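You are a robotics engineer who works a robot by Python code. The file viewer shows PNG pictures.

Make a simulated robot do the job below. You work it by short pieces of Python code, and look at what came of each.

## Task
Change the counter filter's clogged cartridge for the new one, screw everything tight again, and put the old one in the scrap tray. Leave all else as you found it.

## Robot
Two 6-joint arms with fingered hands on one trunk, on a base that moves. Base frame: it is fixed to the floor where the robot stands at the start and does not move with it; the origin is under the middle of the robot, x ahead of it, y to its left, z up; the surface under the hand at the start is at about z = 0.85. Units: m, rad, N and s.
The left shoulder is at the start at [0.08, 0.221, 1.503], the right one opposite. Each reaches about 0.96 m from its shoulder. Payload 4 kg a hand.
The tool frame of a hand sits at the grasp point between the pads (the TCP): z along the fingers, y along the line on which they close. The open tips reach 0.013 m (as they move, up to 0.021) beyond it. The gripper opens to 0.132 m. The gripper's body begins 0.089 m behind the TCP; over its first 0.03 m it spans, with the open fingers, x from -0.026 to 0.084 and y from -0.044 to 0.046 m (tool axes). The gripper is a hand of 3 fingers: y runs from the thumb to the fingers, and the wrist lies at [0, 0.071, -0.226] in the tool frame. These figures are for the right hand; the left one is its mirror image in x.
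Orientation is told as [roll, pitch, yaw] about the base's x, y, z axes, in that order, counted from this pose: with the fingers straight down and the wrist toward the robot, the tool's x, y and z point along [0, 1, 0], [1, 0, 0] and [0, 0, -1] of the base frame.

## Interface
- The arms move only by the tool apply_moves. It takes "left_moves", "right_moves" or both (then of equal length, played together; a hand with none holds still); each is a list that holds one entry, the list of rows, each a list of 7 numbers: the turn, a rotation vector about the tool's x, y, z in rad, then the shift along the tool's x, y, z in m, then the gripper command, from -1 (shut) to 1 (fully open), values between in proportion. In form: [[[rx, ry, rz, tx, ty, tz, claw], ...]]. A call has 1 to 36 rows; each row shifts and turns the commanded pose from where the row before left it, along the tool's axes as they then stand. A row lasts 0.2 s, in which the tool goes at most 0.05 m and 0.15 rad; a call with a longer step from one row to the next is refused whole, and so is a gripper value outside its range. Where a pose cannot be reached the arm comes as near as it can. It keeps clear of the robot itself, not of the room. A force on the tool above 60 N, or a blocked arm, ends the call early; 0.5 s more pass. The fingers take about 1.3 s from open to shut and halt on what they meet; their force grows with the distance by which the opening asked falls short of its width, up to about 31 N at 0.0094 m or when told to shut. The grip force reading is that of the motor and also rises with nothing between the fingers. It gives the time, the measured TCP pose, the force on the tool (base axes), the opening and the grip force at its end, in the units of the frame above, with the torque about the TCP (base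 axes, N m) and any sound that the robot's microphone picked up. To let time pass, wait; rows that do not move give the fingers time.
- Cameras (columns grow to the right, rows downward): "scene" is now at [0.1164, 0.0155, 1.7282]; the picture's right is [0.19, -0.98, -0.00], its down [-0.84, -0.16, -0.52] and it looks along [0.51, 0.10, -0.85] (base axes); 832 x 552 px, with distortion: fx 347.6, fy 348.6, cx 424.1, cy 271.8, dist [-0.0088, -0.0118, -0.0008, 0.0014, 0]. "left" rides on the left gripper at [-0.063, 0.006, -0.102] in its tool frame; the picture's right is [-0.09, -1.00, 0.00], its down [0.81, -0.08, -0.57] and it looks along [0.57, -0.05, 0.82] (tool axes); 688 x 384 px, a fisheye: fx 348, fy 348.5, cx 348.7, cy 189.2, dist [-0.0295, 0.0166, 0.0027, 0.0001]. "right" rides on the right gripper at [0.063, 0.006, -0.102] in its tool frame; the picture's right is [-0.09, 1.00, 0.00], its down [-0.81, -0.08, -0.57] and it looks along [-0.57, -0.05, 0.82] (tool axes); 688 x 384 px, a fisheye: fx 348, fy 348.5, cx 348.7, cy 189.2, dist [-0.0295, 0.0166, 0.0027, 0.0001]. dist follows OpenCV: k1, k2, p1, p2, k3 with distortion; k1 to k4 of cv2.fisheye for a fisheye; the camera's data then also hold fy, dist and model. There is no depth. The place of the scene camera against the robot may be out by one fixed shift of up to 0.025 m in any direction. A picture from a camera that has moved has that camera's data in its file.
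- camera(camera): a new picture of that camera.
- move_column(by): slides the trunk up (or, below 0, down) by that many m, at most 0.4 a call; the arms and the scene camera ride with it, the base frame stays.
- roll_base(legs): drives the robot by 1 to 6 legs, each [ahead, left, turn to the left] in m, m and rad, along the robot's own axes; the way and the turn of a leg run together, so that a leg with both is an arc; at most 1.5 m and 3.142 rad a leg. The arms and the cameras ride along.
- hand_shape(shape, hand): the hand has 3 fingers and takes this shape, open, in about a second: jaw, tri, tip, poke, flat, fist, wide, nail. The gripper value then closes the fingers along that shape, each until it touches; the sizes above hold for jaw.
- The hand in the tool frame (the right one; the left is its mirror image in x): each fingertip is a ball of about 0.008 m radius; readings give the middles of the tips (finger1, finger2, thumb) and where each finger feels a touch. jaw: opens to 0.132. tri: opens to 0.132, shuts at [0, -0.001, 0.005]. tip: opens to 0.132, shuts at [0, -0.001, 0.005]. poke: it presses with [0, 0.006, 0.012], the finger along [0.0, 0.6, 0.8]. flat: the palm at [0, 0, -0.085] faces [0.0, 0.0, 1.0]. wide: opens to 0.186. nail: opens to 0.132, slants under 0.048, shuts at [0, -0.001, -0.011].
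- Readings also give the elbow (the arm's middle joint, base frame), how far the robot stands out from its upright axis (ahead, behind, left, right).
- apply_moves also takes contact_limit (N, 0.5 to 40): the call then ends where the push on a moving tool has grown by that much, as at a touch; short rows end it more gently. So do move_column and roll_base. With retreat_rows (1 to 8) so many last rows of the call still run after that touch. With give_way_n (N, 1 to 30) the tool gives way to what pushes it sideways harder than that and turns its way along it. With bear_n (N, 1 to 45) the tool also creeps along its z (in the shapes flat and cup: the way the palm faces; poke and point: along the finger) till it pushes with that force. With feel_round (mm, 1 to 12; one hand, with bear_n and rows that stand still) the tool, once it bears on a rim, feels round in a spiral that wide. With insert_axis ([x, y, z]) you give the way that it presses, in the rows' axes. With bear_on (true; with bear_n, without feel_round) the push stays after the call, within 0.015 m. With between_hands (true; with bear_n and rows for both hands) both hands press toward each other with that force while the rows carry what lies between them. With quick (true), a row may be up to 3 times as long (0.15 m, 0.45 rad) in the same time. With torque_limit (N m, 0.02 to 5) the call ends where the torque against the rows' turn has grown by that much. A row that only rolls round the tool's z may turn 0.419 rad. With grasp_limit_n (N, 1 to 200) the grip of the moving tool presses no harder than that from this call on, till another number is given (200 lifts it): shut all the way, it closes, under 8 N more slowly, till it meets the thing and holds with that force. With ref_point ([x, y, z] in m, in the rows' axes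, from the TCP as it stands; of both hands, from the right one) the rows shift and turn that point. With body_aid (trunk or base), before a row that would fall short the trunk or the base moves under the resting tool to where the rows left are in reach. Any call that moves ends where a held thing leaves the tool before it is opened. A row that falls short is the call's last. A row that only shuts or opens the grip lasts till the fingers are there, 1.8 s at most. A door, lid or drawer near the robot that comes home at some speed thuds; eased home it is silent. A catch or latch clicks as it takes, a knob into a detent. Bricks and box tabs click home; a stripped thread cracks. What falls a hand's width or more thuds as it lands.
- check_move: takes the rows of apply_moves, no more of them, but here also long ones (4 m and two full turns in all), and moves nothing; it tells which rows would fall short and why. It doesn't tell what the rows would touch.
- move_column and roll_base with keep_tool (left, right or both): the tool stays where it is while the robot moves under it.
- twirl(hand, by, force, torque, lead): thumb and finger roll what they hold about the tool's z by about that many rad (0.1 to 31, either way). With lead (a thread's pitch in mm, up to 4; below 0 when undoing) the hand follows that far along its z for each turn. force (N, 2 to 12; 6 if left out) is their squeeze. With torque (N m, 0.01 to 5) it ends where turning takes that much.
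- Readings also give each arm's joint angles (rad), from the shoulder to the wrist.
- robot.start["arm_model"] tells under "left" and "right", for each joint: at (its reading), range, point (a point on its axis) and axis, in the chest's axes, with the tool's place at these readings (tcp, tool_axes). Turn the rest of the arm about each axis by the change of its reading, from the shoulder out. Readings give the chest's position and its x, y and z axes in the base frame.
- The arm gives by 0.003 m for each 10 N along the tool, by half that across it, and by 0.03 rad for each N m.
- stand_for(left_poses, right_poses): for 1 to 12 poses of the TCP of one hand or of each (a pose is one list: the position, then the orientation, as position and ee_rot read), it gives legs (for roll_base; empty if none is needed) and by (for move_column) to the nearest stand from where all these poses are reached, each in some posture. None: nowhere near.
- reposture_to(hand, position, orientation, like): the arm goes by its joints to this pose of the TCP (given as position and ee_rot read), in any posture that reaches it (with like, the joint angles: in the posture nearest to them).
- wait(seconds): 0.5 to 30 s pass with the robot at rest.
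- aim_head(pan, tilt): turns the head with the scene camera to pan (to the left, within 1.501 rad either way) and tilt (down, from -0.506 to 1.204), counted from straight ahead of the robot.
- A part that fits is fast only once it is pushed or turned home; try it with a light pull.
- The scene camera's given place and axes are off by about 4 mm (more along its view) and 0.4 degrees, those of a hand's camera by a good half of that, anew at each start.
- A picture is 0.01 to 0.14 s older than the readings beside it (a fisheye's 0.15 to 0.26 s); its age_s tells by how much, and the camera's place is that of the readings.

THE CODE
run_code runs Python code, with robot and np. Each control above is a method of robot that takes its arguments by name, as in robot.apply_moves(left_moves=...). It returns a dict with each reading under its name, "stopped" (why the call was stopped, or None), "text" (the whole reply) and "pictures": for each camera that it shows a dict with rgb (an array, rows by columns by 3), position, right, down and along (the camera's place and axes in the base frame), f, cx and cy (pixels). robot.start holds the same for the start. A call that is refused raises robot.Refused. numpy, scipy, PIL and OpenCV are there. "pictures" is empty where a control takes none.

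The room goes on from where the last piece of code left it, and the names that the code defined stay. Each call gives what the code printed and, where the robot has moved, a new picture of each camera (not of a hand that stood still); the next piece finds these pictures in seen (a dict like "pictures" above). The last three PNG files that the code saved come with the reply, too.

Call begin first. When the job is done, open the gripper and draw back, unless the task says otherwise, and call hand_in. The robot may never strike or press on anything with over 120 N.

Request:
begin()

```text
The code runs in /workdir/runs/start0.
clock: 0.0
left_position: [0.5276, 0.6811, 1.0828]
left_ee_rot: [0.0, 0.001, -0.001]
left_force: [-0.7, -0.2, 0.2]
left_wrist_torque: [-0.01, -0.01, 0.0]
left_width: 0.1317
left_finger_force: 0.1
left_shape: jaw
left_fingertips: [[-0.0124, 0.0743, 0.0053], [0.0121, 0.0742, 0.0051], [0.0009, -0.0759, 0.0043]]
left_joint angles: [0.73, 1.288, 0.0, 0.024, -0.459, -1.841, -0.731]
left_elbow: [0.3545, 0.4685, 1.4352]
right_position: [0.5288, -0.6817, 1.0849]
right_ee_rot: [0.0, 0.002, 0.001]
right_force: [0.1, -0.2, 0.9]
right_wrist_torque: [0.02, -0.04, 0.01]
right_width: 0.1319
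right_finger_force: 0.1
right_shape: jaw
right_fingertips: [[0.0118, 0.0744, 0.0053], [-0.0122, 0.0751, 0.0051], [-0.0001, -0.0753, 0.0037]]
right_joint angles: [0.73, 1.11, 0.0, 0.401, -0.494, -2.018, -0.829]
right_elbow: [0.3437, -0.459, 1.3698]
trunk travel left (down, up): [-0.755, 0.085]
robot x, y, heading: [-0.0004, -0.0028, 0.0]
stands out: [0.667, 0.29, 0.737, 0.738]
chest position: [0.0057, -0.0009, 1.5025]
chest axes: [[1.0, 0.0, -0.0034], [0.0, 1.0, 0.0], [0.0034, 0.0, 1.0]]
head pan, tilt: [0.19, 1.021]
at 0 s; pictures: scene, right, left
```

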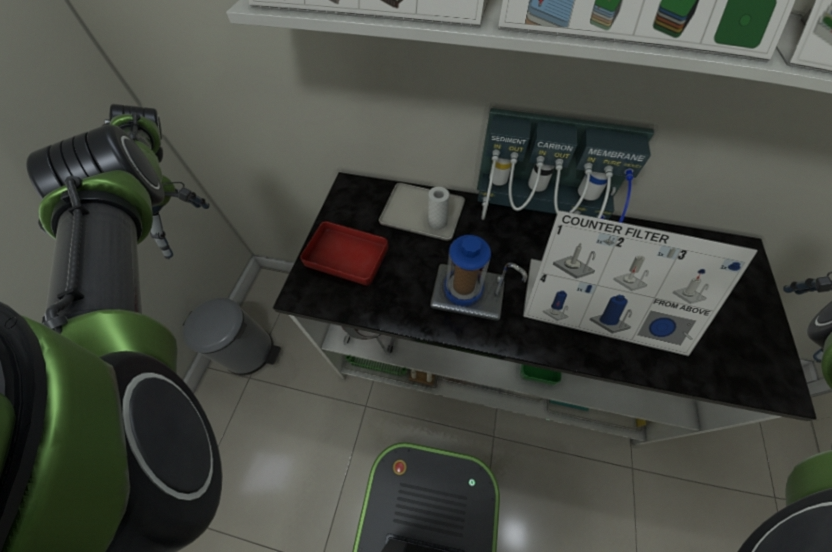

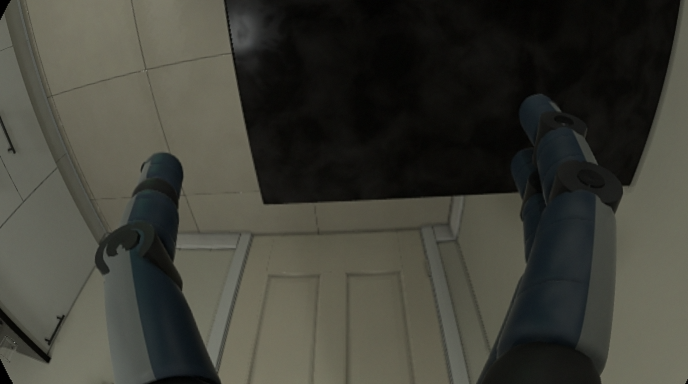

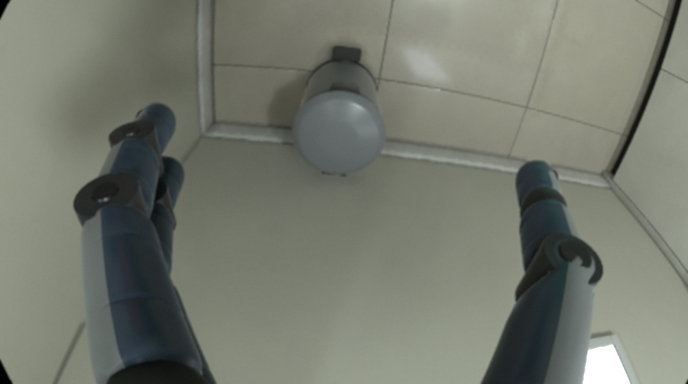

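```python
from PIL import Image
import numpy as np, cv2
print(robot.start.keys())
p=robot.start['pictures']['scene']
print({k:v for k,v in p.items() if k!='rgb'})
def crop(p,box,s,name):
    im=Image.fromarray(p['rgb']).crop(box)
    im=im.resize((int(im.width*s),int(im.height*s)),Image.LANCZOS); im.save(name)
crop(p,(510,195,770,365),5,'a.png')
crop(p,(290,160,560,330),5,'b.png')
print(robot.start['arm_model'])
print(robot.start.get('text'))
```

```text
dict_keys(['stopped', 'text', 'clock', 'left_position', 'left_ee_rot', 'left_force', 'left_wrist_torque', 'left_width', 'left_finger_force', 'left_shape', 'left_fingertips', 'left_joint angles', 'left_elbow', 'right_position', 'right_ee_rot', 'right_force', 'right_wrist_torque', 'right_width', 'right_finger_force', 'right_shape', 'right_fingertips', 'right_joint angles', 'right_elbow', 'trunk travel left (down, up)', 'robot x, y, heading', 'stands out', 'chest position', 'chest axes', 'head pan, tilt', 'pictures', 'arm_model'])
{'position': array([0.1164, 0.0155, 1.7282]), 'right': array([ 1.884e-01, -9.821e-01, -6.000e-04]), 'down': array([-0.8395, -0.1607, -0.5191]), 'along': array([ 0.5097,  0.0983, -0.8547]), 'f': 347.6, 'cx': 424.1, 'cy': 271.8, 'fy': 348.6, 'dist': array([-0.0088, -0.0118, -0.0008,  0.0014,  0.    ]), 'model': 'radial', 'age_s': 0.131}
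{'left': {'at': [0.72972, 1.28875, 0.0, 0.02356, -0.45867, -1.84045, -0.73199], 'range': [[-1.8675, 1.8675], [-1.15192, 2.16421], [0.0, 0.0], [0.03491, 2.56563], [-2.86234, 2.86234], [-2.00713, 2.00713], [-3.00197, 3.00197]], 'point': [[0.0745, 0.2208, 0.104], [0.0749, 0.2208, 0.0004], [0.1555, 0.2928, -0.0306], [0.3515, 0.4679, -0.0666], [0.4233, 0.532, -0.131], [0.5911, 0.6819, -0.1898], [0.5464, 0.6818, -0.2437]], 'axis': [[-0.0034, 0.0, 1.0], [0.6666, -0.7454, 0.0022], [0.0, 0.0, 0.0], [0.6666, -0.7454, 0.0022], [-0.7215, -0.6445, 0.2531], [0.5149, -0.7438, -0.4263], [0.6385, 0.0009, 0.7696]], 'slides': [False, False, False, False, False, False, False], 'tcp': [0.5217, 0.6817, -0.4158], 'tool_axes': [[-0.0007, 1.0, -0.0005], [1.0, 0.0007, 0.0056], [0.0056, -0.0005, -1.0]]}, 'right': {'at': [0.72972, 1.11003, 0.0, 0.40108, -0.4934, -2.01708, -0.82938], 'range': [[-1.8675, 1.8675], [-1.15192, 2.16421], [0.0, 0.0], [0.03491, 2.56563], [-2.86234, 2.86234], [-2.00713, 2.00713], [-3.00197, 3.00197]], 'point': [[0.0745, -0.2209, 0.104], [0.0749, -0.2209, 0.0004], [0.1502, -0.2881, -0.0494], [0.3383, -0.456, -0.1315], [0.4182, -0.5273, -0.1756], [0.5913, -0.6821, -0.1889], [0.5466, -0.6821, -0.2427]], 'axis': [[0.0034, 0.0, -1.0], [-0.6666, -0.7454, -0.0023], [0.0, 0.0, 0.0], [-0.6666, -0.7454, -0.0023], [0.7443, -0.6654, -0.0571], [-0.5677, -0.6754, 0.4708], [-0.6386, 0.0003, -0.7696]], 'slides': [False, False, False, False, False, False, False], 'tcp': [0.5218, -0.682, -0.4149], 'tool_axes': [[0.0001, 1.0, 0.0003], [1.0, -0.0001, 0.0055], [0.0055, 0.0003, -1.0]]}}
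clock: 0.0
left_position: [0.5276, 0.6811, 1.0828]
left_ee_rot: [0.0, 0.001, -0.001]
left_force: [-0.7, -0.2, 0.2]
left_wrist_torque: [-0.01, -0.01, 0.0]
left_width: 0.1317
left_finger_force: 0.1
left_shape: jaw
left_fingertips: [[-0.0124, 0.0743, 0.0053], [0.0121, 0.0742, 0.0051], [0.0009, -0.0759, 0.0043]]
left_joint angles: [0.73, 1.288, 0.0, 0.024, -0.459, -1.841, -0.731]
left_elbow: [0.3545, 0.4685, 1.4352]
right_position: [0.5288, -0.6817, 1.0849]
right_ee_rot: [0.0, 0.002, 0.001]
right_force: [0.1, -0.2, 0.9]
right_wrist_torque: [0.02, -0.04, 0.01]
right_width: 0.1319
right_finger_force: 0.1
right_shape: jaw
right_fingertips: [[0.0118, 0.0744, 0.0053], [-0.0122, 0.0751, 0.0051], [-0.0001, -0.0753, 0.0037]]
right_joint angles: [0.73, 1.11, 0.0, 0.401, -0.494, -2.018, -0.829]
right_elbow: [0.3437, -0.459, 1.3698]
trunk travel left (down, up): [-0.755, 0.085]
robot x, y, heading: [-0.0004, -0.0028, 0.0]
stands out: [0.667, 0.29, 0.737, 0.738]
chest position: [0.0057, -0.0009, 1.5025]
chest axes: [[1.0, 0.0, -0.0034], [0.0, 1.0, 0.0], [0.0034, 0.0, 1.0]]
head pan, tilt: [0.19, 1.021]
at 0 s; pictures: a.png, b.png
```

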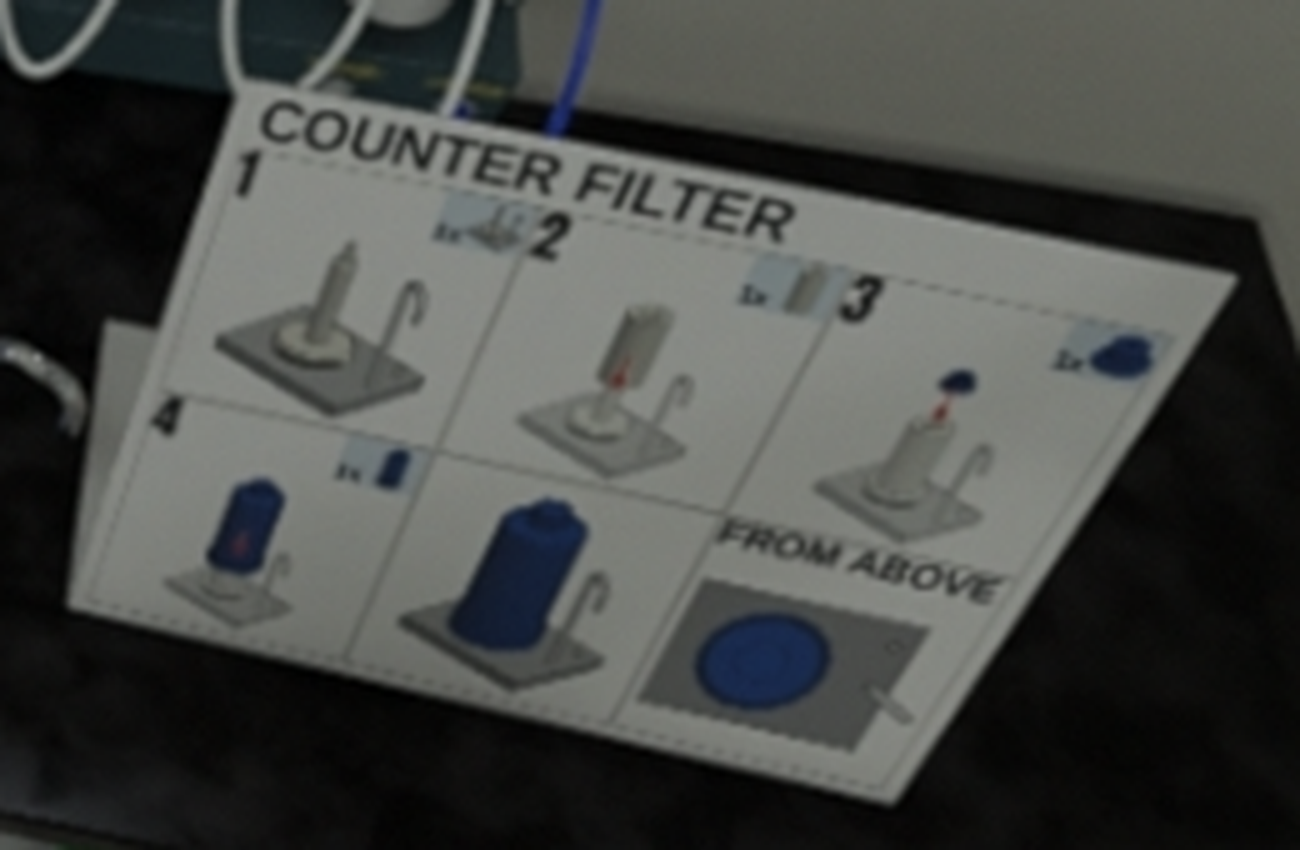

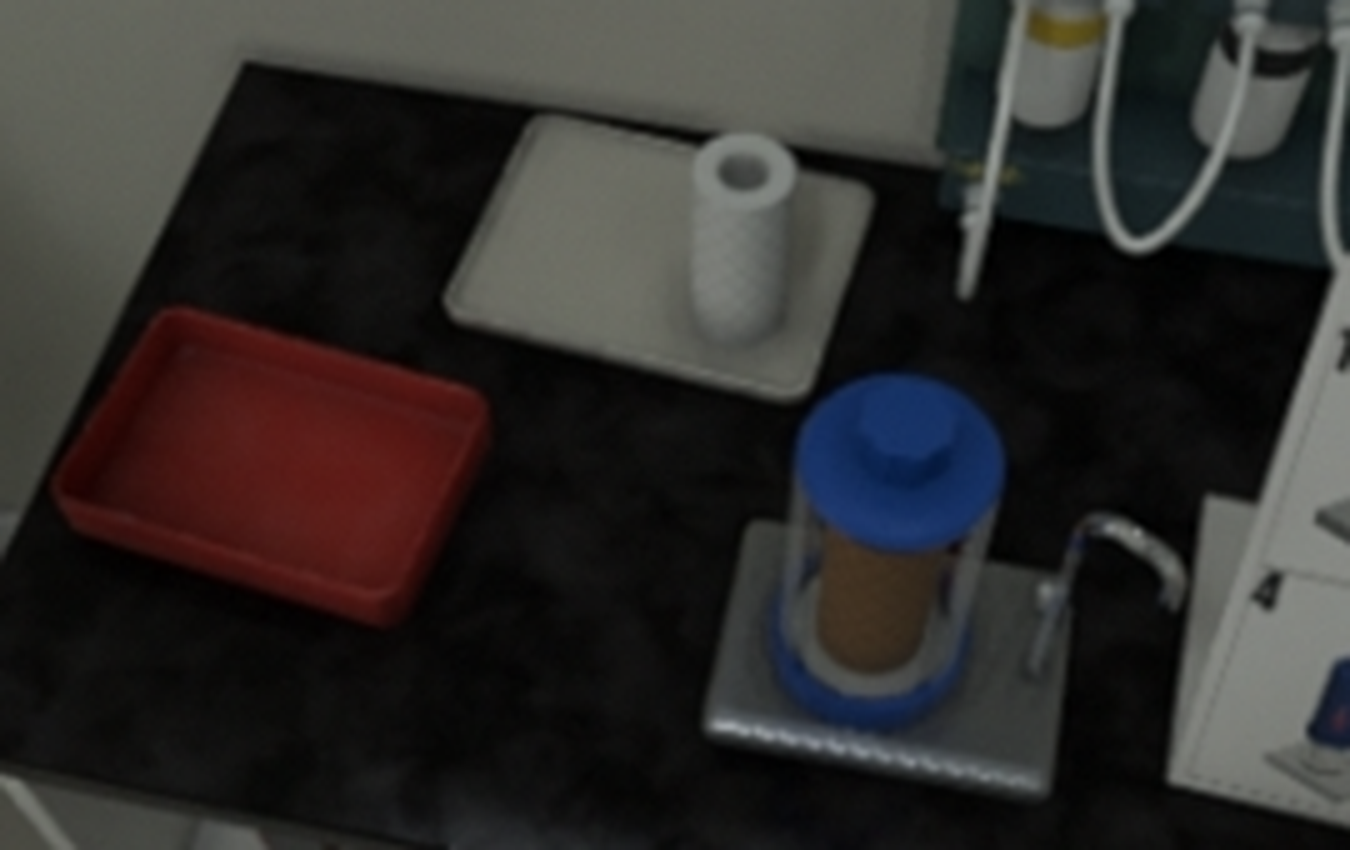

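```python
from scipy.spatial.transform import Rotation as Rot
def ray(p,u,v):
    K=np.array([[p['f'],0,p['cx']],[0,p.get('fy',p['f']),p['cy']],[0,0,1.]])
    pt=np.array([[[u,v]]],float)
    if p.get('model')=='radial': q=cv2.undistortPoints(pt,K,np.array(p['dist'],float))[0,0]
    else: q=cv2.fisheye.undistortPoints(pt,K,np.array(p['dist'],float)[:4])[0,0]
    d=q[0]*np.array(p['right'])+q[1]*np.array(p['down'])+np.array(p['along'])
    return np.array(p['position'],float),d/np.linalg.norm(d)
def atz(p,u,v,z):
    o,d=ray(p,u,v); return o+d*(z-o[2])/d[2]
def proj(p,X):
    X=np.atleast_2d(np.array(X,float))-np.array(p['position'])
    c=np.stack([X@p['right'],X@p['down'],X@p['along']],1)
    K=np.array([[p['f'],0,p['cx']],[0,p.get('fy',p['f']),p['cy']],[0,0,1.]])
    if p.get('model')=='radial': r,_=cv2.projectPoints(c.reshape(-1,1,3),np.zeros(3),np.zeros(3),K,np.array(p['dist'],float))
    else: r,_=cv2.fisheye.projectPoints(c.reshape(-1,1,3),np.zeros(3),np.zeros(3),K,np.array(p['dist'],float)[:4])
    return r.reshape(-1,2)
def tri(obs):
    A=np.zeros((3,3));b=np.zeros(3);L=[]
    for p,u,v in obs:
        o,d=ray(p,u,v);M=np.eye(3)-np.outer(d,d);A+=M;b+=M@o;L.append((o,M))
    X=np.linalg.solve(A,b); return X,[float(np.linalg.norm(M@(X-o))) for o,M in L]
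np.set_printoptions(precision=4,suppress=True,linewidth=150)
p0=robot.start['pictures']['scene']
def b2(u,v): return (290+u/5,160+v/5)
for n,(u,v),z in [('tabFL',(277,308),.85),('tabBL',(339,173),.85),('tabBR',(761,238),.85),('tabFR',(815,416),.85),('plateFL',b2(705,735),.86),('plateFR',b2(1050,790),.86),('plateBL',b2(750,522),.865),('newbase',b2(738,305),.855),('oldbase',b2(872,630),.88),('red',b2(275,480),.85),('cardFL',(523,316),.85),('cardFR',(689,356),.85),('tray1',b2(445,310),.855),('tray2',b2(805,400),.855),('tray3',b2(875,190),.855),('tray4',b2(535,115),.855)]:
    print(n,atz(p0,u,v,z))
for z in [1.0,1.02,1.04,1.06,1.08]:
    print(z,atz(p0,*b2(908,420),z),atz(p0,*b2(900,460),z), atz(p0,*b2(744,172),z-.06))
print({k:v for k,v in robot.start['pictures']['left'].items() if k!='rgb'})
```

```text
tabFL [0.447  0.4977 0.85  ]
tabBL [0.9877 0.4935 0.85  ]
tabBR [ 0.9649 -0.9156  0.85  ]
tabFR [ 0.4151 -0.8945  0.85  ]
plateFL [0.5266 0.0754 0.86  ]
plateFR [ 0.5295 -0.1137  0.86  ]
plateBL [0.6649 0.0736 0.865 ]
newbase [0.8329 0.1092 0.855 ]
oldbase [ 0.598  -0.0059  0.88  ]
red [0.6499 0.3636 0.85  ]
cardFL [ 0.552  -0.1767  0.85  ]
cardFR [ 0.5183 -0.6063  0.85  ]
tray1 [0.7935 0.2939 0.855 ]
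tray2 [0.7662 0.0555 0.855 ]
tray3 [0.9481 0.0352 0.855 ]
tray4 [0.9733 0.2765 0.855 ]
1.0 [ 0.6556 -0.0051  1.    ] [ 0.6301 -0.0041  1.    ] [0.8668 0.1141 0.94  ]
1.02 [ 0.6408 -0.0045  1.02  ] [ 0.616  -0.0035  1.02  ] [0.8477 0.1116 0.96  ]
1.04 [ 0.626 -0.004  1.04 ] [ 0.6019 -0.003   1.04  ] [0.8287 0.1091 0.98  ]
1.06 [ 0.6112 -0.0034  1.06  ] [ 0.5878 -0.0025  1.06  ] [0.8097 0.1066 1.    ]
1.08 [ 0.5964 -0.0028  1.08  ] [ 0.5737 -0.0019  1.08  ] [0.7906 0.1041 1.02  ]
{'position': array([0.5359, 0.6191, 1.1839]), 'right': array([-0.9957, -0.0927,  0.0026]), 'down': array([-0.0743,  0.8147,  0.575 ]), 'along': array([-0.0554,  0.5723, -0.8182]), 'f': 348.0, 'cx': 348.7, 'cy': 189.2, 'fy': 348.5, 'dist': array([-0.0295,  0.0166,  0.0027,  0.0001]), 'model': 'fisheye', 'age_s': 0.215}
at 0 s; pictures: none, as the robot has not moved
```

```python
R0=np.array([[0,1,0],[1,0,0],[0,0,-1.]]).T
def Rof(e): return Rot.from_euler('xyz',e).as_matrix()@R0
def eof(R): return Rot.from_matrix(R@R0.T).as_euler('xyz')
S={'r':robot.start}
G={'left':1.0,'right':1.0}
def upd(r):
    if 'left_position' in r or 'right_position' in r:
        d=dict(S['r']); d.update(r); S['r']=d
    return r
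def pose(h): return np.array(S['r'][h+'_position'],float),Rof(S['r'][h+'_ee_rot'])
def show(r,h):
    ks=[k for k in r if k.startswith(h+'_') and not any(s in k for s in ('elbow','shape','fingertips'))]
    print(' | '.join(f"{k[len(h)+1:]} {r[k]}" for k in ks),'| stopped:',r.get('stopped'))
    known=('left_','right_','clock','trunk travel','robot x','stands out','chest','head pan')
    for l in r['text'].split('\n'):
        if not l.startswith(known) and l.strip(): print('   >',l)
def rows_to(p0,Ra,p1,Rb,g,step=0.04,rstep=0.13,n=None):
    rv=Rot.from_matrix(Ra.T@Rb).as_rotvec(); d=np.array(p1)-p0
    if n is None: n=max(1,int(np.ceil(max(np.linalg.norm(d)/step,np.linalg.norm(rv)/rstep))))
    rows=[];R=Ra.copy()
    for i in range(n):
        rows.append([*(rv/n),*(R.T@d/n),g]); R=R@Rot.from_rotvec(rv/n).as_matrix()
    return [[float(x) for x in r] for r in rows]
def play(h,rows,quiet=False,**kw):
    for i in range(0,len(rows),36):
        r=upd(robot.apply_moves(**{h+'_moves':[rows[i:i+36]]},**kw))
        if r['stopped']: break
    G[h]=rows[-1][6]
    if not quiet or r['stopped']: show(r,h)
    return r
def goto(h,p=None,e=None,g=None,step=0.04,rstep=0.13,quiet=False,**kw):
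    pa,Ra=pose(h)
    Rb=Ra if e is None else (Rof(e) if np.ndim(e)==1 else e)
    rows=rows_to(pa,Ra,pa if p is None else p,Rb,G[h] if g is None else g,step,rstep)
    return play(h,rows,quiet,**kw)
def check(h,p,e):
    pa,Ra=pose(h); Rb=Rof(e) if np.ndim(e)==1 else e
    rows=rows_to(pa,Ra,p,Rb,G[h],0.045,0.14)
    r=robot.check_move(**{h+'_moves':[rows[:36]]}); print(r['text']); return r
AM=robot.start['arm_model']
def fk(h,q,chest=None,full=False):
    m=AM[h]; R=np.eye(3); t=np.zeros(3); pts=[]
    for i in range(7):
        a=np.array(m['axis'][i]); c=np.array(m['point'][i])
        pts.append(R@c+t)
        if np.linalg.norm(a)<.5: continue
        Ri=Rot.from_rotvec(a/np.linalg.norm(a)*(q[i]-m['at'][i])).as_matrix()
        t=t+R@(c-Ri@c); R=R@Ri
    cp=np.array(S['r']['chest position'] if chest is None else chest); CA=np.array(S['r']['chest axes']).T
    P=cp+CA@(R@np.array(m['tcp'])+t); RR=CA@R@np.array(m['tool_axes']).T
    if full: return P,RR,[cp+CA@x for x in pts]
    return P,RR
from scipy.optimize import least_squares
def ik(h,p,R,q0,chest=None):
    m=AM[h]; idx=[0,1,3,4,5,6]; lo=np.array([m['range'][i][0] for i in idx]); hi=np.array([m['range'][i][1] for i in idx])
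    def f(x):
        q=np.zeros(7);q[idx]=x;P,RR=fk(h,q,chest)
        return np.r_[(P-p),0.3*Rot.from_matrix(RR.T@R).as_rotvec()]
    s=least_squares(f,np.clip(np.array(q0)[idx],lo+1e-4,hi-1e-4),bounds=(lo,hi),max_nfev=60)
    q=np.zeros(7);q[idx]=s.x
    return q,float(np.linalg.norm(s.fun))
print(fk('left',S['r']['left_joint angles']))
r=upd(robot.aim_head(pan=0.0,tilt=0.6)); print(r['text'])
```

```text
(array([0.5256, 0.6809, 1.0846]), array([[-0.0019,  1.    ,  0.0013],
       [ 1.    ,  0.0019, -0.0001],
       [-0.0001,  0.0013, -1.    ]]))
clock: 1.3
left_position: [0.5274, 0.6811, 1.0828]
left_ee_rot: [-0.002, 0.001, -0.001]
left_force: [0.6, -0.3, 0.0]
left_wrist_torque: [0.02, 0.0, 0.01]
left_width: 0.1317
left_finger_force: 0.0
left_shape: jaw
left_fingertips: [[-0.0124, 0.0743, 0.0053], [0.0121, 0.0742, 0.0051], [0.0009, -0.0759, 0.0043]]
left_joint angles: [0.73, 1.286, 0.0, 0.03, -0.459, -1.845, -0.733]
left_elbow: [0.3531, 0.4692, 1.4366]
right_position: [0.5289, -0.6813, 1.0848]
right_ee_rot: [0.0, 0.002, 0.001]
right_force: [-0.3, 0.6, -0.2]
right_wrist_torque: [-0.01, 0.02, 0.04]
right_width: 0.1319
right_finger_force: 0.1
right_shape: jaw
right_fingertips: [[0.0118, 0.0744, 0.0053], [-0.0122, 0.0751, 0.0051], [-0.0001, -0.0753, 0.0037]]
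right_joint angles: [0.73, 1.112, 0.0, 0.396, -0.494, -2.016, -0.827]
right_elbow: [0.3434, -0.4561, 1.3693]
trunk travel left (down, up): [-0.755, 0.085]
robot x, y, heading: [-0.0004, -0.0028, 0.0]
stands out: [0.668, 0.29, 0.737, 0.738]
chest position: [0.0057, -0.0009, 1.5025]
chest axes: [[1.0, 0.0, -0.0034], [0.0, 1.0, -0.0001], [0.0034, 0.0001, 1.0]]
head pan, tilt: [0.0, 0.602]
at 1 s; pictures: scene
```

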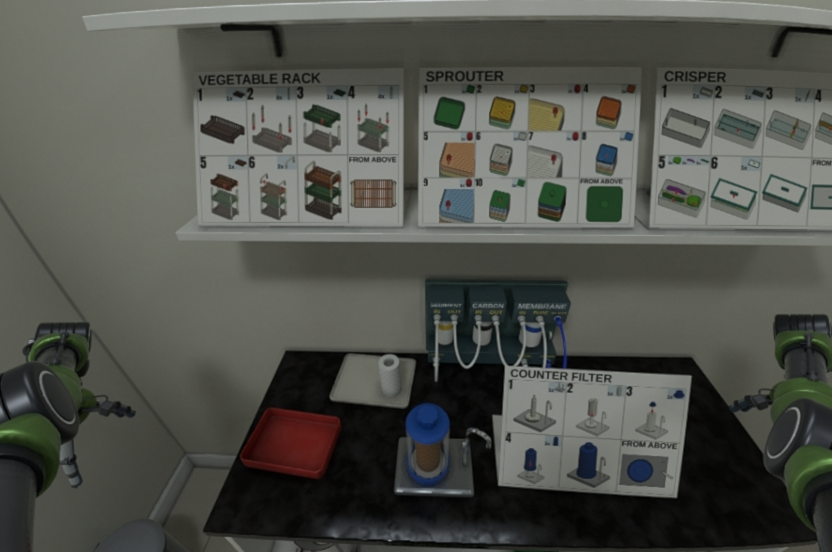

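```python
p1=seen['scene']
r=upd(robot.aim_head(pan=0.0,tilt=0.8))
pA=robot.camera(camera='scene')['pictures']['scene']
r=upd(robot.move_column(by=-0.25,keep_tool='both')); print(r['text'])
pB=robot.camera(camera='scene')['pictures']['scene']
print(pA['position'],pB['position'])
Image.fromarray(pA['rgb']).save('a.png')
```

```text
clock: 3.1
left_position: [0.5281, 0.6813, 1.0826]
left_ee_rot: [-0.002, 0.001, -0.001]
left_force: [-0.4, 0.3, -0.5]
left_wrist_torque: [-0.05, -0.01, -0.01]
left_width: 0.1317
left_finger_force: 0.0
left_shape: jaw
left_fingertips: [[-0.0124, 0.0743, 0.0053], [0.0121, 0.0742, 0.0051], [0.0009, -0.0759, 0.0043]]
left_joint angles: [0.73, 1.299, 0.0, 0.016, -0.459, -1.843, -0.733]
left_elbow: [0.3562, 0.469, 1.4307]
right_position: [0.53, -0.6826, 1.0838]
right_ee_rot: [0.0, 0.003, 0.001]
right_force: [-0.2, 0.4, 0.9]
right_wrist_torque: [0.02, -0.01, -0.01]
right_width: 0.1319
right_finger_force: 0.1
right_shape: jaw
right_fingertips: [[0.0118, 0.0744, 0.0053], [-0.0122, 0.0751, 0.0051], [-0.0001, -0.0753, 0.0037]]
right_joint angles: [0.73, 1.121, 0.0, 0.391, -0.494, -2.018, -0.829]
right_elbow: [0.3436, -0.4565, 1.3702]
right hand out of reach, approached as far as the arm can: row 1
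trunk travel left (down, up): [-0.753, 0.087]
robot x, y, heading: [-0.0004, -0.0028, 0.0]
stands out: [0.668, 0.29, 0.737, 0.739]
chest position: [0.0064, -0.0008, 1.4985]
chest axes: [[1.0, 0.0, -0.0035], [0.0, 1.0, 0.0], [0.0035, 0.0, 1.0]]
head pan, tilt: [0.0, 0.799]
[0.135  0.0001 1.7484] [0.1351 0.0001 1.7445]
at 3 s; pictures: scene, a.png
```

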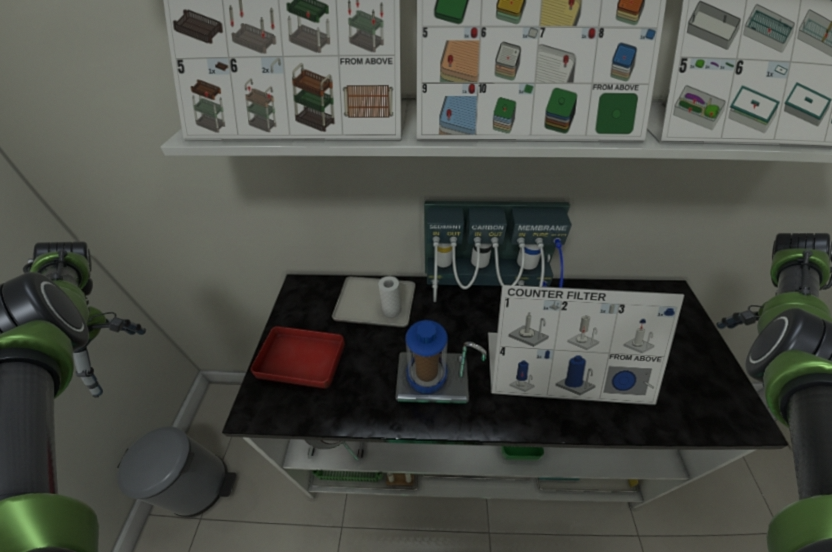

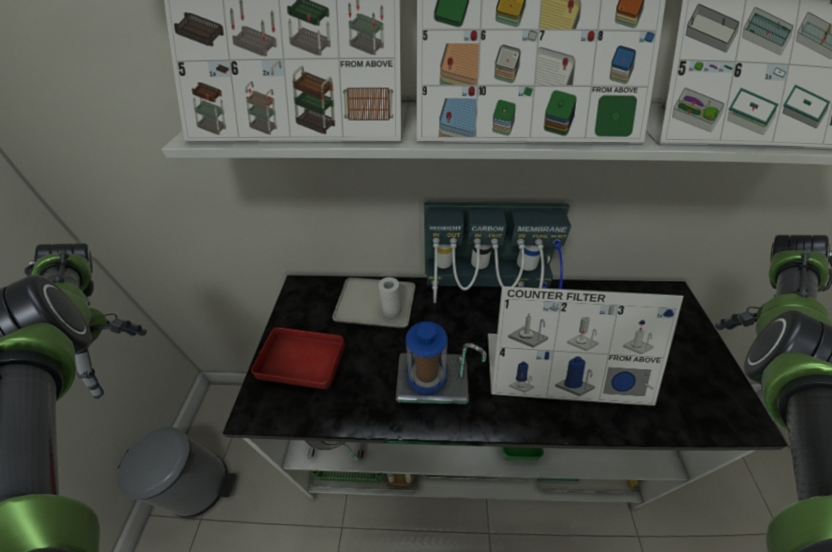

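```python
import time
rng=np.random.default_rng(0)
def iks(h,p,R,chest=None,n=5):
    m=AM[h]; out=[]
    seeds=[np.array(S['r'][h+'_joint angles'])]+[np.array([rng.uniform(-.8,.8),rng.uniform(.3,1.4),0,rng.uniform(.1,1.2),rng.uniform(-2.5,2.5),rng.choice([-1.5,1.5]),rng.uniform(-2.8,2.8)]) for _ in range(n)]
    for s in seeds:
        q,e=ik(h,p,R,s,chest)
        if e<1e-3 and not any(np.abs(q-o).max()<.05 for o in out): out.append(q)
    return out
t=time.time()
for z in [1.05,1.15,1.25]:
  for yaw in [-2.4,-1.8,-1.2,-.6,0,.6,1.2,1.8,2.4]:
    print(z,yaw,[np.round(q,2).tolist() for q in iks('left',np.array([.6,0,z]),Rof([0,0,yaw]),[0.006,0,1.585],n=3)])
print(time.time()-t)
```

```text
1.05 -2.4 [[-0.52, 0.44, 0.0, 1.28, 2.48, 1.49, 1.24]]
1.05 -1.8 [[-0.52, 0.58, 0.0, 1.06, -0.69, -1.81, -1.38], [-0.52, 0.58, 0.0, 1.06, 2.46, 1.81, 1.76]]
1.05 -1.2 []
1.05 -0.6 []
1.05 0 []
1.05 0.6 [[-0.3, 0.67, 0.0, 0.89, 0.58, -1.97, 1.02]]
1.05 1.2 [[-0.28, 0.53, 0.0, 1.14, -2.44, 1.7, -1.58], [-0.28, 0.53, 0.0, 1.14, 0.7, -1.7, 1.56]]
1.05 1.8 [[-0.29, 0.4, 0.0, 1.34, -2.54, 1.38, -1.05], [-0.29, 0.4, 0.0, 1.34, 0.6, -1.38, 2.09]]
1.05 2.4 [[-0.35, 0.32, 0.0, 1.45, 0.27, -1.13, 2.72]]
1.15 -2.4 [[-0.52, 0.49, 0.0, 1.49, -0.67, -1.7, -2.07], [-0.52, 0.49, 0.0, 1.49, 2.48, 1.7, 1.08]]
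1.15 -1.8 []
1.15 -1.2 []
1.15 -0.6 []
1.15 0 []
1.15 0.6 []
1.15 1.2 [[-0.28, 0.57, 0.0, 1.37, 0.74, -1.91, 1.74]]
1.15 1.8 [[-0.29, 0.46, 0.0, 1.55, -2.55, 1.6, -0.9], [-0.29, 0.46, 0.0, 1.55, 0.59, -1.6, 2.24]]
1.15 2.4 []
1.25 -2.4 [[-0.52, 0.6, 0.0, 1.62, 2.44, 1.89, 0.92]]
1.25 -1.8 []
1.25 -1.2 []
1.25 -0.6 []
1.25 0 []
1.25 0.6 []
1.25 1.2 []
1.25 1.8 []
1.25 2.4 [[-0.35, 0.51, 0.0, 1.78, 0.25, -1.63, 2.85]]
8.468059539794922
at 3 s; pictures: none, as the robot has not moved
```

```python
print(atz(p0,255,262,0), atz(pB,203,378,0))
r=upd(robot.move_column(by=0.08)); print(r['chest position'],r['left_position'],r['right_position'])
for e in ([0,0,2.6],[0,0,3.14],[0,0,-2.6]):
    print(e,[np.round(q,2).tolist() for q in iks('left',np.array([.58,0.22,1.15]),Rof(e),n=8)])
```

```text
[ 1.0242  1.2149 -0.    ] [1.02   1.2029 0.    ]
[0.0061, 0.0008, 1.5791] [0.5298, 0.6807, 1.1617] [0.5297, -0.6813, 1.1634]
[0, 0, 2.6] [[0.08, 0.25, 0.0, 1.88, -2.76, 1.54, -0.52], [0.08, 0.25, 0.0, 1.88, 0.38, -1.54, 2.63]]
[0, 0, 3.14] []
[0, 0, -2.6] [[-0.09, 0.25, 0.0, 1.88, -0.39, -1.54, -2.62], [-0.09, 0.25, 0.0, 1.88, 2.75, 1.54, 0.52]]
at 5 s; pictures: scene, right, left
```

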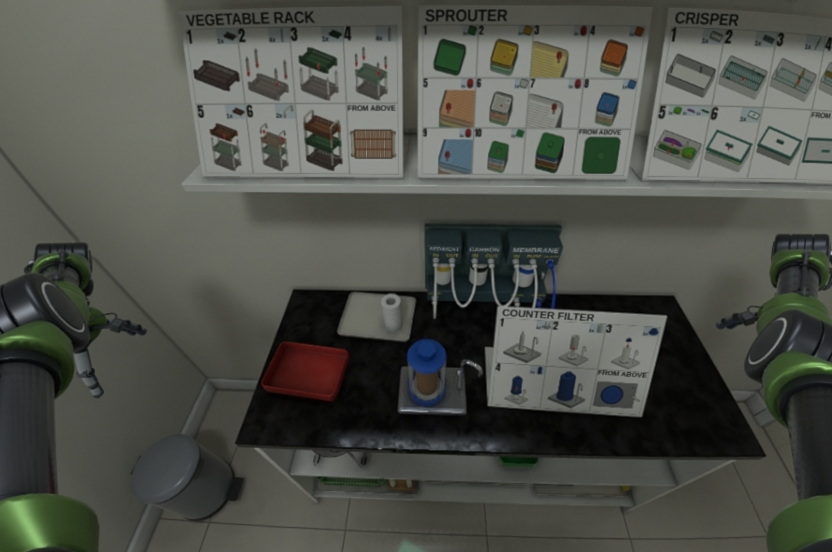

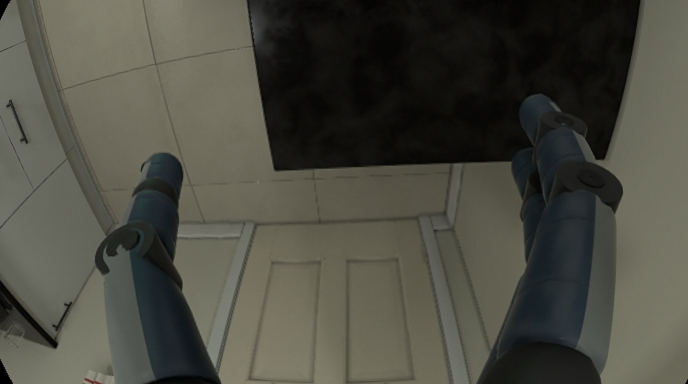

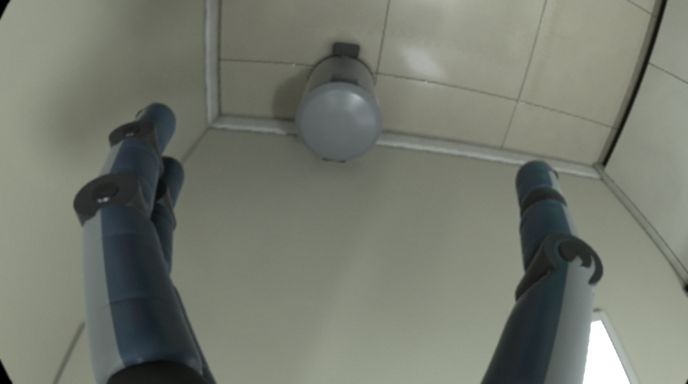

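```python
pC=seen['scene']
print('shelf',tri([(pB,163,151),(pC,182,186),(p1,177,235),(p0,228,13)]))
print('knob',tri([(pB,427,331),(pC,427,349),(p0,471.5,244)]))
print('cardTL',tri([(pB,502,286),(pC,497,306),(p0,557.5,211)]))
print('cardTR',tri([(pB,684,294),(pC,667,316),(p0,757.5,250)]))
def yawmap(h,p,chest):
    s=''
    for yaw in np.arange(-3.0,3.01,0.3):
        q0=np.array([-.2 if h=='left' else -.2,1,0,.4,0,-1.8,(yaw if h=='left' else -yaw)])
        q,e=ik(h,np.array(p),Rof([0,0,yaw]),q0,chest)
        s+='#' if e<1e-3 else '.'
    return s
for cx in [0.06,0,-0.05,-0.1,-0.15]:
  for cy in [0,-0.2]:
    print(cx,cy,[yawmap('left',[.6,0,z],[cx,cy,1.585]) for z in (1.0,1.06,1.15,1.23)])
```

```text
shelf (array([0.7411, 0.4879, 1.4451]), [0.004241869003455644, 0.0018451227185899979, 0.002682660554011342, 0.004294380929765609])
knob (array([ 0.5844, -0.005 ,  1.0928]), [0.0028992539972079413, 0.0017699022142816981, 0.003432935321190204])
cardTL (array([ 0.7034, -0.1892,  1.1097]), [0.002237050745152136, 0.0011333304994656465, 0.002847261451374709])
cardTR (array([ 0.6525, -0.5981,  1.1354]), [0.0009676306139731039, 0.002046563712155396, 0.0028589447372133394])
0.06 0 ['######......#######..', '#####........######..', '####..........#####..', '###............####..']
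0.06 -0.2 ['#######.......######.', '######.........#####.', '#####...........####.', '####.............###.']
0 0 ['#######....########..', '######......#######..', '#####.........#####..', '####...........####..']
0 -0.2 ['########.....########', '######........######.', '#####..........#####.', '####............####.']
-0.05 0 ['####..........#####..', '######.......######..', '#####....#...######..', '####..........#####..']
-0.05 -0.2 ['########.....########', '#######......#######.', '######.........#####.', '#####...........####.']
-0.1 0 ['##...............###.', '####...........#####.', '#####........######..', '######......#######..']
-0.1 -0.2 ['#####...........#####', '#######.......#######', '#######.#.....######.', '######.........#####.']
-0.15 0 ['.....................', '#.................##.', '###.............####.', '####...........#####.']
-0.15 -0.2 ['##................###', '####.............####', '######.........#####.', '#######.......######.']
at 5 s; pictures: none, as the robot has not moved
```

```python
def sim(h,q1,n=8):
    q0=np.array(S['r'][h+'_joint angles'])
    for t in np.linspace(0,1,n):
        P,R,pts=fk(h,q0+(q1-q0)*t,full=True); print(round(t,2),'tcp',P,'wrist',pts[5],'elbow',pts[3],'z',R[:,2])
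tgt=np.array([0.48,0.40,1.17]);e=[0,0,-2.2]
qs=iks('left',tgt,Rof(e),n=8); print(qs)
q=[q for q in qs if q[5]<0][0]; sim('left',q)
```

```text
[array([ 0.3272,  0.1302,  0.    ,  2.1128, -0.3806, -1.6368, -2.6725]), array([0.327 , 0.1301, 0.    , 2.1131, 2.7609, 1.6372, 0.4691])]
0.0 tcp [0.526  0.6827 1.1635] wrist [0.5966 0.683  1.3891] elbow [0.3576 0.4691 1.5136] z [ 0.0005 -0.0008 -1.    ]
0.14 tcp [0.5762 0.651  1.14  ] wrist [0.6205 0.6511 1.3722] elbow [0.3589 0.4428 1.453 ] z [ 0.1022 -0.0881 -0.9909]
0.29 tcp [0.6059 0.6088 1.125 ] wrist [0.6295 0.609  1.3603] elbow [0.35   0.4115 1.3959] z [ 0.1484 -0.1721 -0.9739]
0.43 tcp [0.6144 0.5609 1.1177] wrist [0.6227 0.5592 1.354 ] elbow [0.3309 0.3773 1.3439] z [ 0.1447 -0.233  -0.9617]
0.57 tcp [0.603  0.5124 1.1178] wrist [0.5996 0.5048 1.354 ] elbow [0.3016 0.342  1.2984] z [ 0.106  -0.2533 -0.9616]
0.71 tcp [0.5743 0.4676 1.1256] wrist [0.5605 0.4487 1.3609] elbow [0.263  0.3078 1.2606] z [ 0.0539 -0.2215 -0.9737]
0.86 tcp [0.532  0.4295 1.1424] wrist [0.5062 0.3938 1.3747] elbow [0.2162 0.2763 1.2317] z [ 0.0119 -0.1348 -0.9908]
1.0 tcp [0.48 0.4  1.17] wrist [0.4384 0.3429 1.3956] elbow [0.1627 0.2493 1.2123] z [-0.  0. -1.]
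at 5 s; pictures: none, as the robot has not moved
```

```python
r=upd(robot.reposture_to(hand='left',position=tgt.tolist(),orientation=e,like=q.tolist())); show(r,'left')
r=goto('left',[0.50,0.13,1.14],[0,0,-2.3])
print(r['chest position'])
```

```text
position [0.4805, 0.3998, 1.1694] | ee_rot [-0.001, 0.001, -2.2] | force [0.5, -0.6, -0.3] | wrist_torque [-0.01, -0.03, -0.02] | width 0.1317 | finger_force 0.1 | joint angles [0.335, 0.126, 0.0, 2.121, -0.375, -1.637, -2.677] | stopped: None
position [0.5007, 0.1286, 1.143] | ee_rot [0.0, -0.004, -2.295] | force [0.1, -0.3, -0.3] | wrist_torque [0.01, 0.03, -0.01] | width 0.1317 | finger_force 0.0 | joint angles [-0.368, 0.143, 0.0, 2.009, -0.665, -1.805, -2.203] | stopped: None
   > left joints allow a turn about the tool's z of: [0.873, -0.349]
[0.0045, -0.0021, 1.5793]
at 11 s; pictures: scene, left
```

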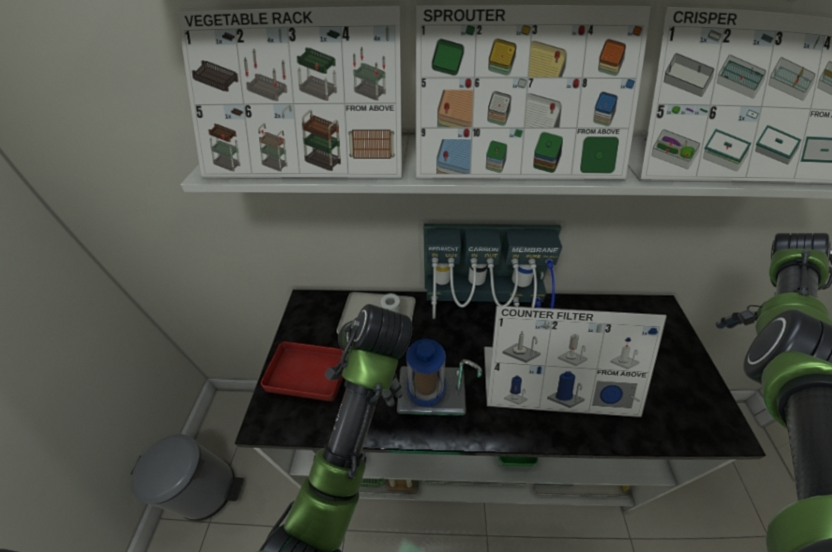

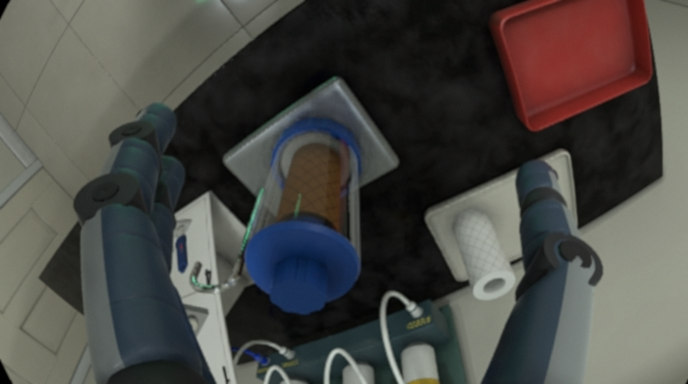

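```python
L=[seen['left']]
def Rt(yaw,th=0,ph=0): return Rof([0,0,yaw])@Rot.from_rotvec([0,th,0]).as_matrix()@Rot.from_rotvec([ph,0,0]).as_matrix()
def zoom(p,box,s,name,gam=0.7,grid=None,marks=None):
    a=(255*(p['rgb']/255.)**gam).astype(np.uint8)
    x0,y0,x1,y1=box
    a=cv2.resize(a[y0:y1,x0:x1],None,fx=s,fy=s,interpolation=cv2.INTER_CUBIC)
    if marks is not None:
        for m in marks:
            pts=proj(p,m)
            for u,v in pts:
                cv2.circle(a,(int(round((u-x0+.5)*s)),int(round((v-y0+.5)*s))),1,(255,255,0),-1)
    Image.fromarray(a).save(name)
def circ(c,r,n=60): t=np.linspace(0,2*np.pi,n,endpoint=False); return np.array(c)+r*np.stack([np.cos(t),np.sin(t),0*t],1)
P=np.array([0.49,0.12,1.02]);Rn=Rt(-2.3,0.6)
print(ik('left',P,Rn,S['r']['left_joint angles']))
check('left',P,Rn)
```

```text
(array([-0.245 , -0.2809,  0.    ,  1.9535, -0.4829, -0.9098, -1.684 ]), 4.2048303659800405e-11)
every row is in reach
left fingertips at the last pose, as now bent (base frame): [[0.434, 0.072, 1.007], [0.449, 0.058, 1.02], [0.541, 0.176, 1.015]]
at 11 s; pictures: scene
```

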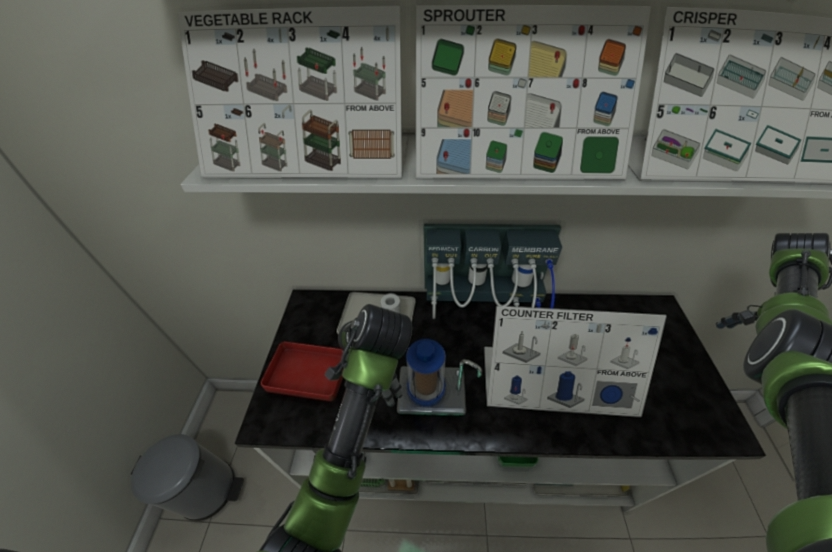

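```python
r=goto('left',[0.50,0.12,0.99],Rt(-2.35,0.7))
robot.wait(seconds=0.5)
pl=robot.camera(camera='left')['pictures']['left']; L.append(pl)
zoom(pl,(170,0,520,384),3,'a.png')
```

```text
position [0.4977, 0.1191, 0.9893] | ee_rot [0.702, 0.003, -2.356] | force [0.0, 0.6, -0.1] | wrist_torque [-0.01, 0.01, 0.03] | width 0.1317 | finger_force 0.0 | joint angles [-0.18, -0.297, 0.0, 1.836, -0.419, -0.654, -1.698] | stopped: None
   > left joints allow a turn about the tool's z of: [0.349, -5.411]
at 14 s; pictures: scene, left, a.png
```

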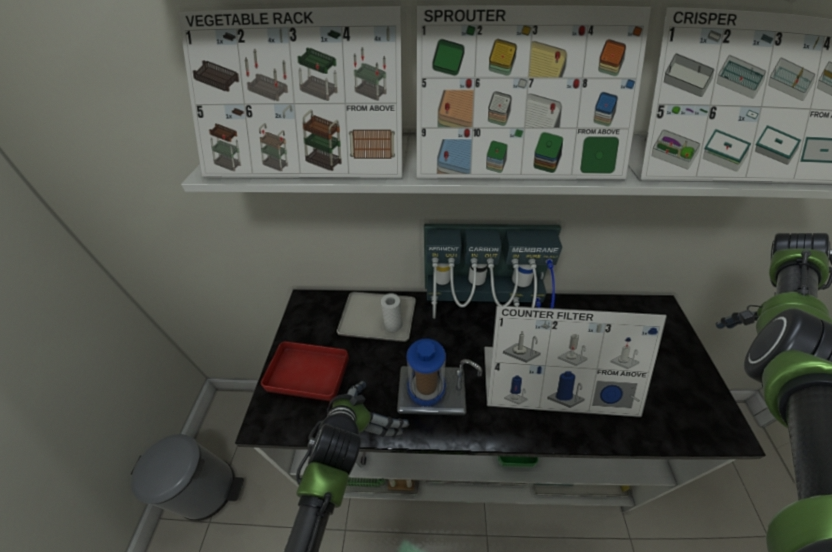

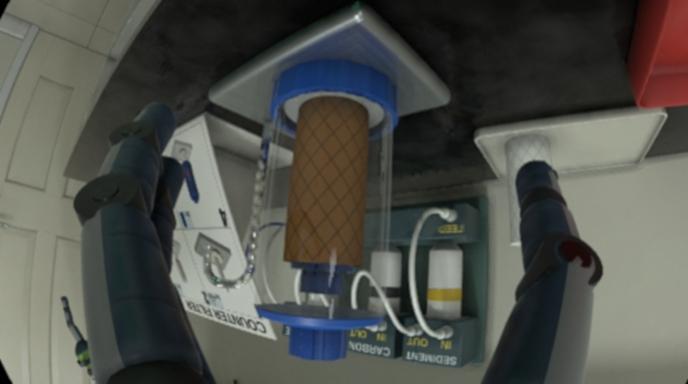

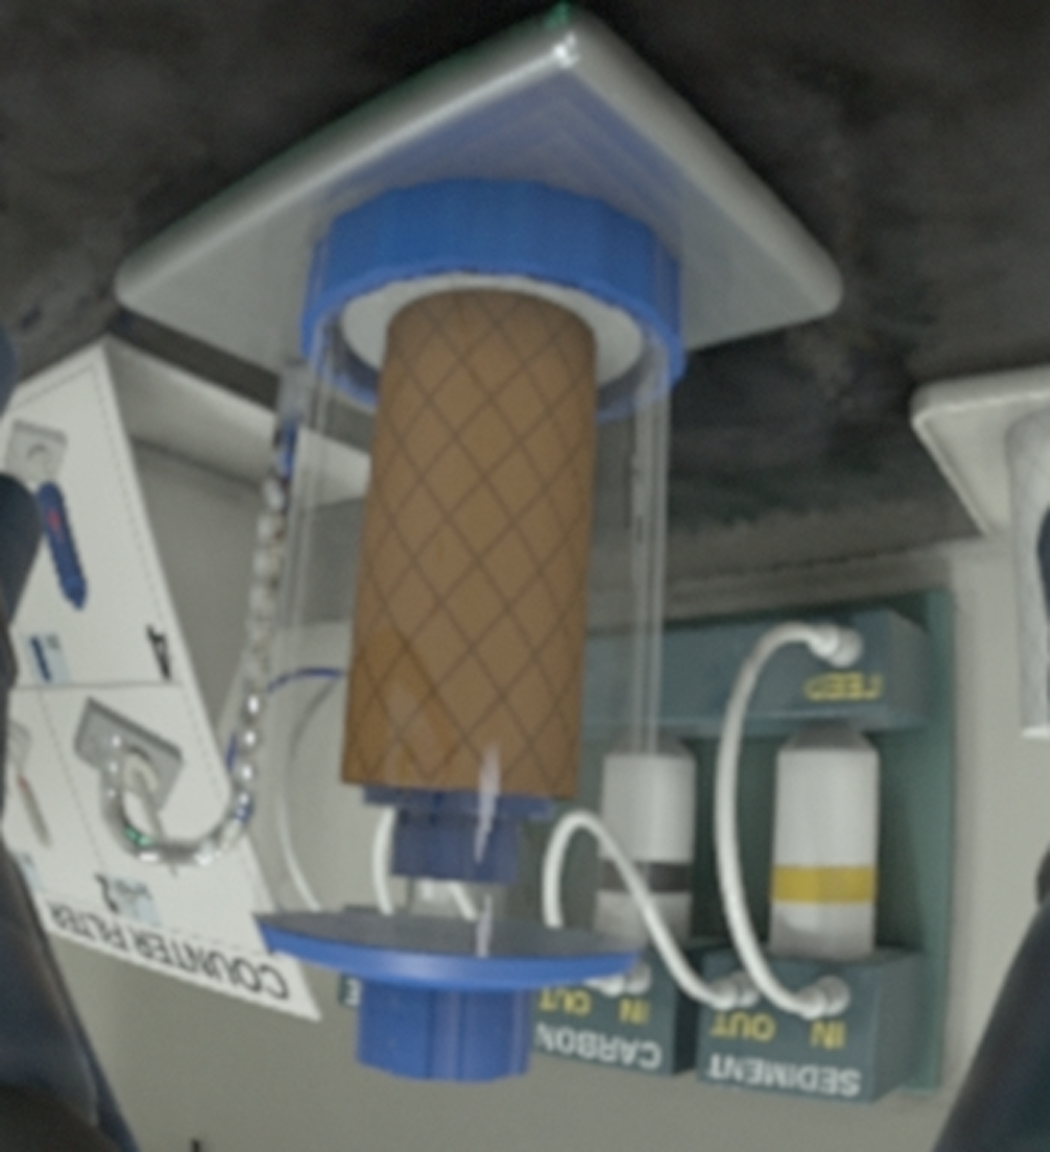

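```python
def snap(h='left'):
    robot.wait(seconds=0.5)
    return robot.camera(camera=h)['pictures'][h]
for P,Rn in [([0.45,0.0,0.99],Rt(-1.57,0.7)),([0.57,0.16,0.99],Rt(-2.9,0.7))]:
    print(ik('left',np.array(P),Rn,S['r']['left_joint angles']))
r=goto('left',[0.45,0.08,0.99],Rt(-2.0,0.7),quiet=True)
r=goto('left',[0.45,0.0,0.99],Rt(-1.57,0.7))
pl=snap(); L.append(pl); zoom(pl,(170,0,520,384),3,'a.png')
r=goto('left',[0.46,0.10,0.99],Rt(-2.1,0.7),quiet=True)
r=goto('left',[0.56,0.16,0.99],Rt(-2.9,0.7))
pl=snap(); L.append(pl); zoom(pl,(170,0,520,384),3,'b.png')
```

```text
(array([-0.9056, -0.0303,  0.    ,  1.5886, -0.9257, -1.7664, -0.4922]), 4.022961705591956e-13)
(array([ 0.1445,  0.036 ,  0.    ,  1.5318,  0.5937, -0.81  , -3.002 ]), 0.01081177352211899)
position [0.4499, -0.0015, 0.9867] | ee_rot [0.696, 0.002, -1.565] | force [0.6, -0.4, -0.6] | wrist_torque [0.0, 0.0, 0.01] | width 0.1317 | finger_force 0.0 | joint angles [-0.916, -0.035, 0.0, 1.593, -0.923, -1.78, -0.485] | stopped: None
   > left joints allow a turn about the tool's z of: [2.269, -3.491]
position [0.5553, 0.1576, 0.9879] | ee_rot [0.693, -0.004, -2.855] | force [1.1, -0.9, -0.1] | wrist_torque [-0.02, 0.0, 0.01] | width 0.1317 | finger_force 0.0 | joint angles [0.155, -0.03, 0.0, 1.593, 0.606, -0.789, -3.009] | stopped: None
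   > left hand out of reach, approached as far as the arm can: row 7 (row 7: joint 6 at its end (1 is at the shoulder); short by 0.006 m and 0.035 rad)
   > left joints allow a turn about the tool's z of: [0.0, -2.269]
at 20 s; pictures: scene, left, a.png, b.png
```

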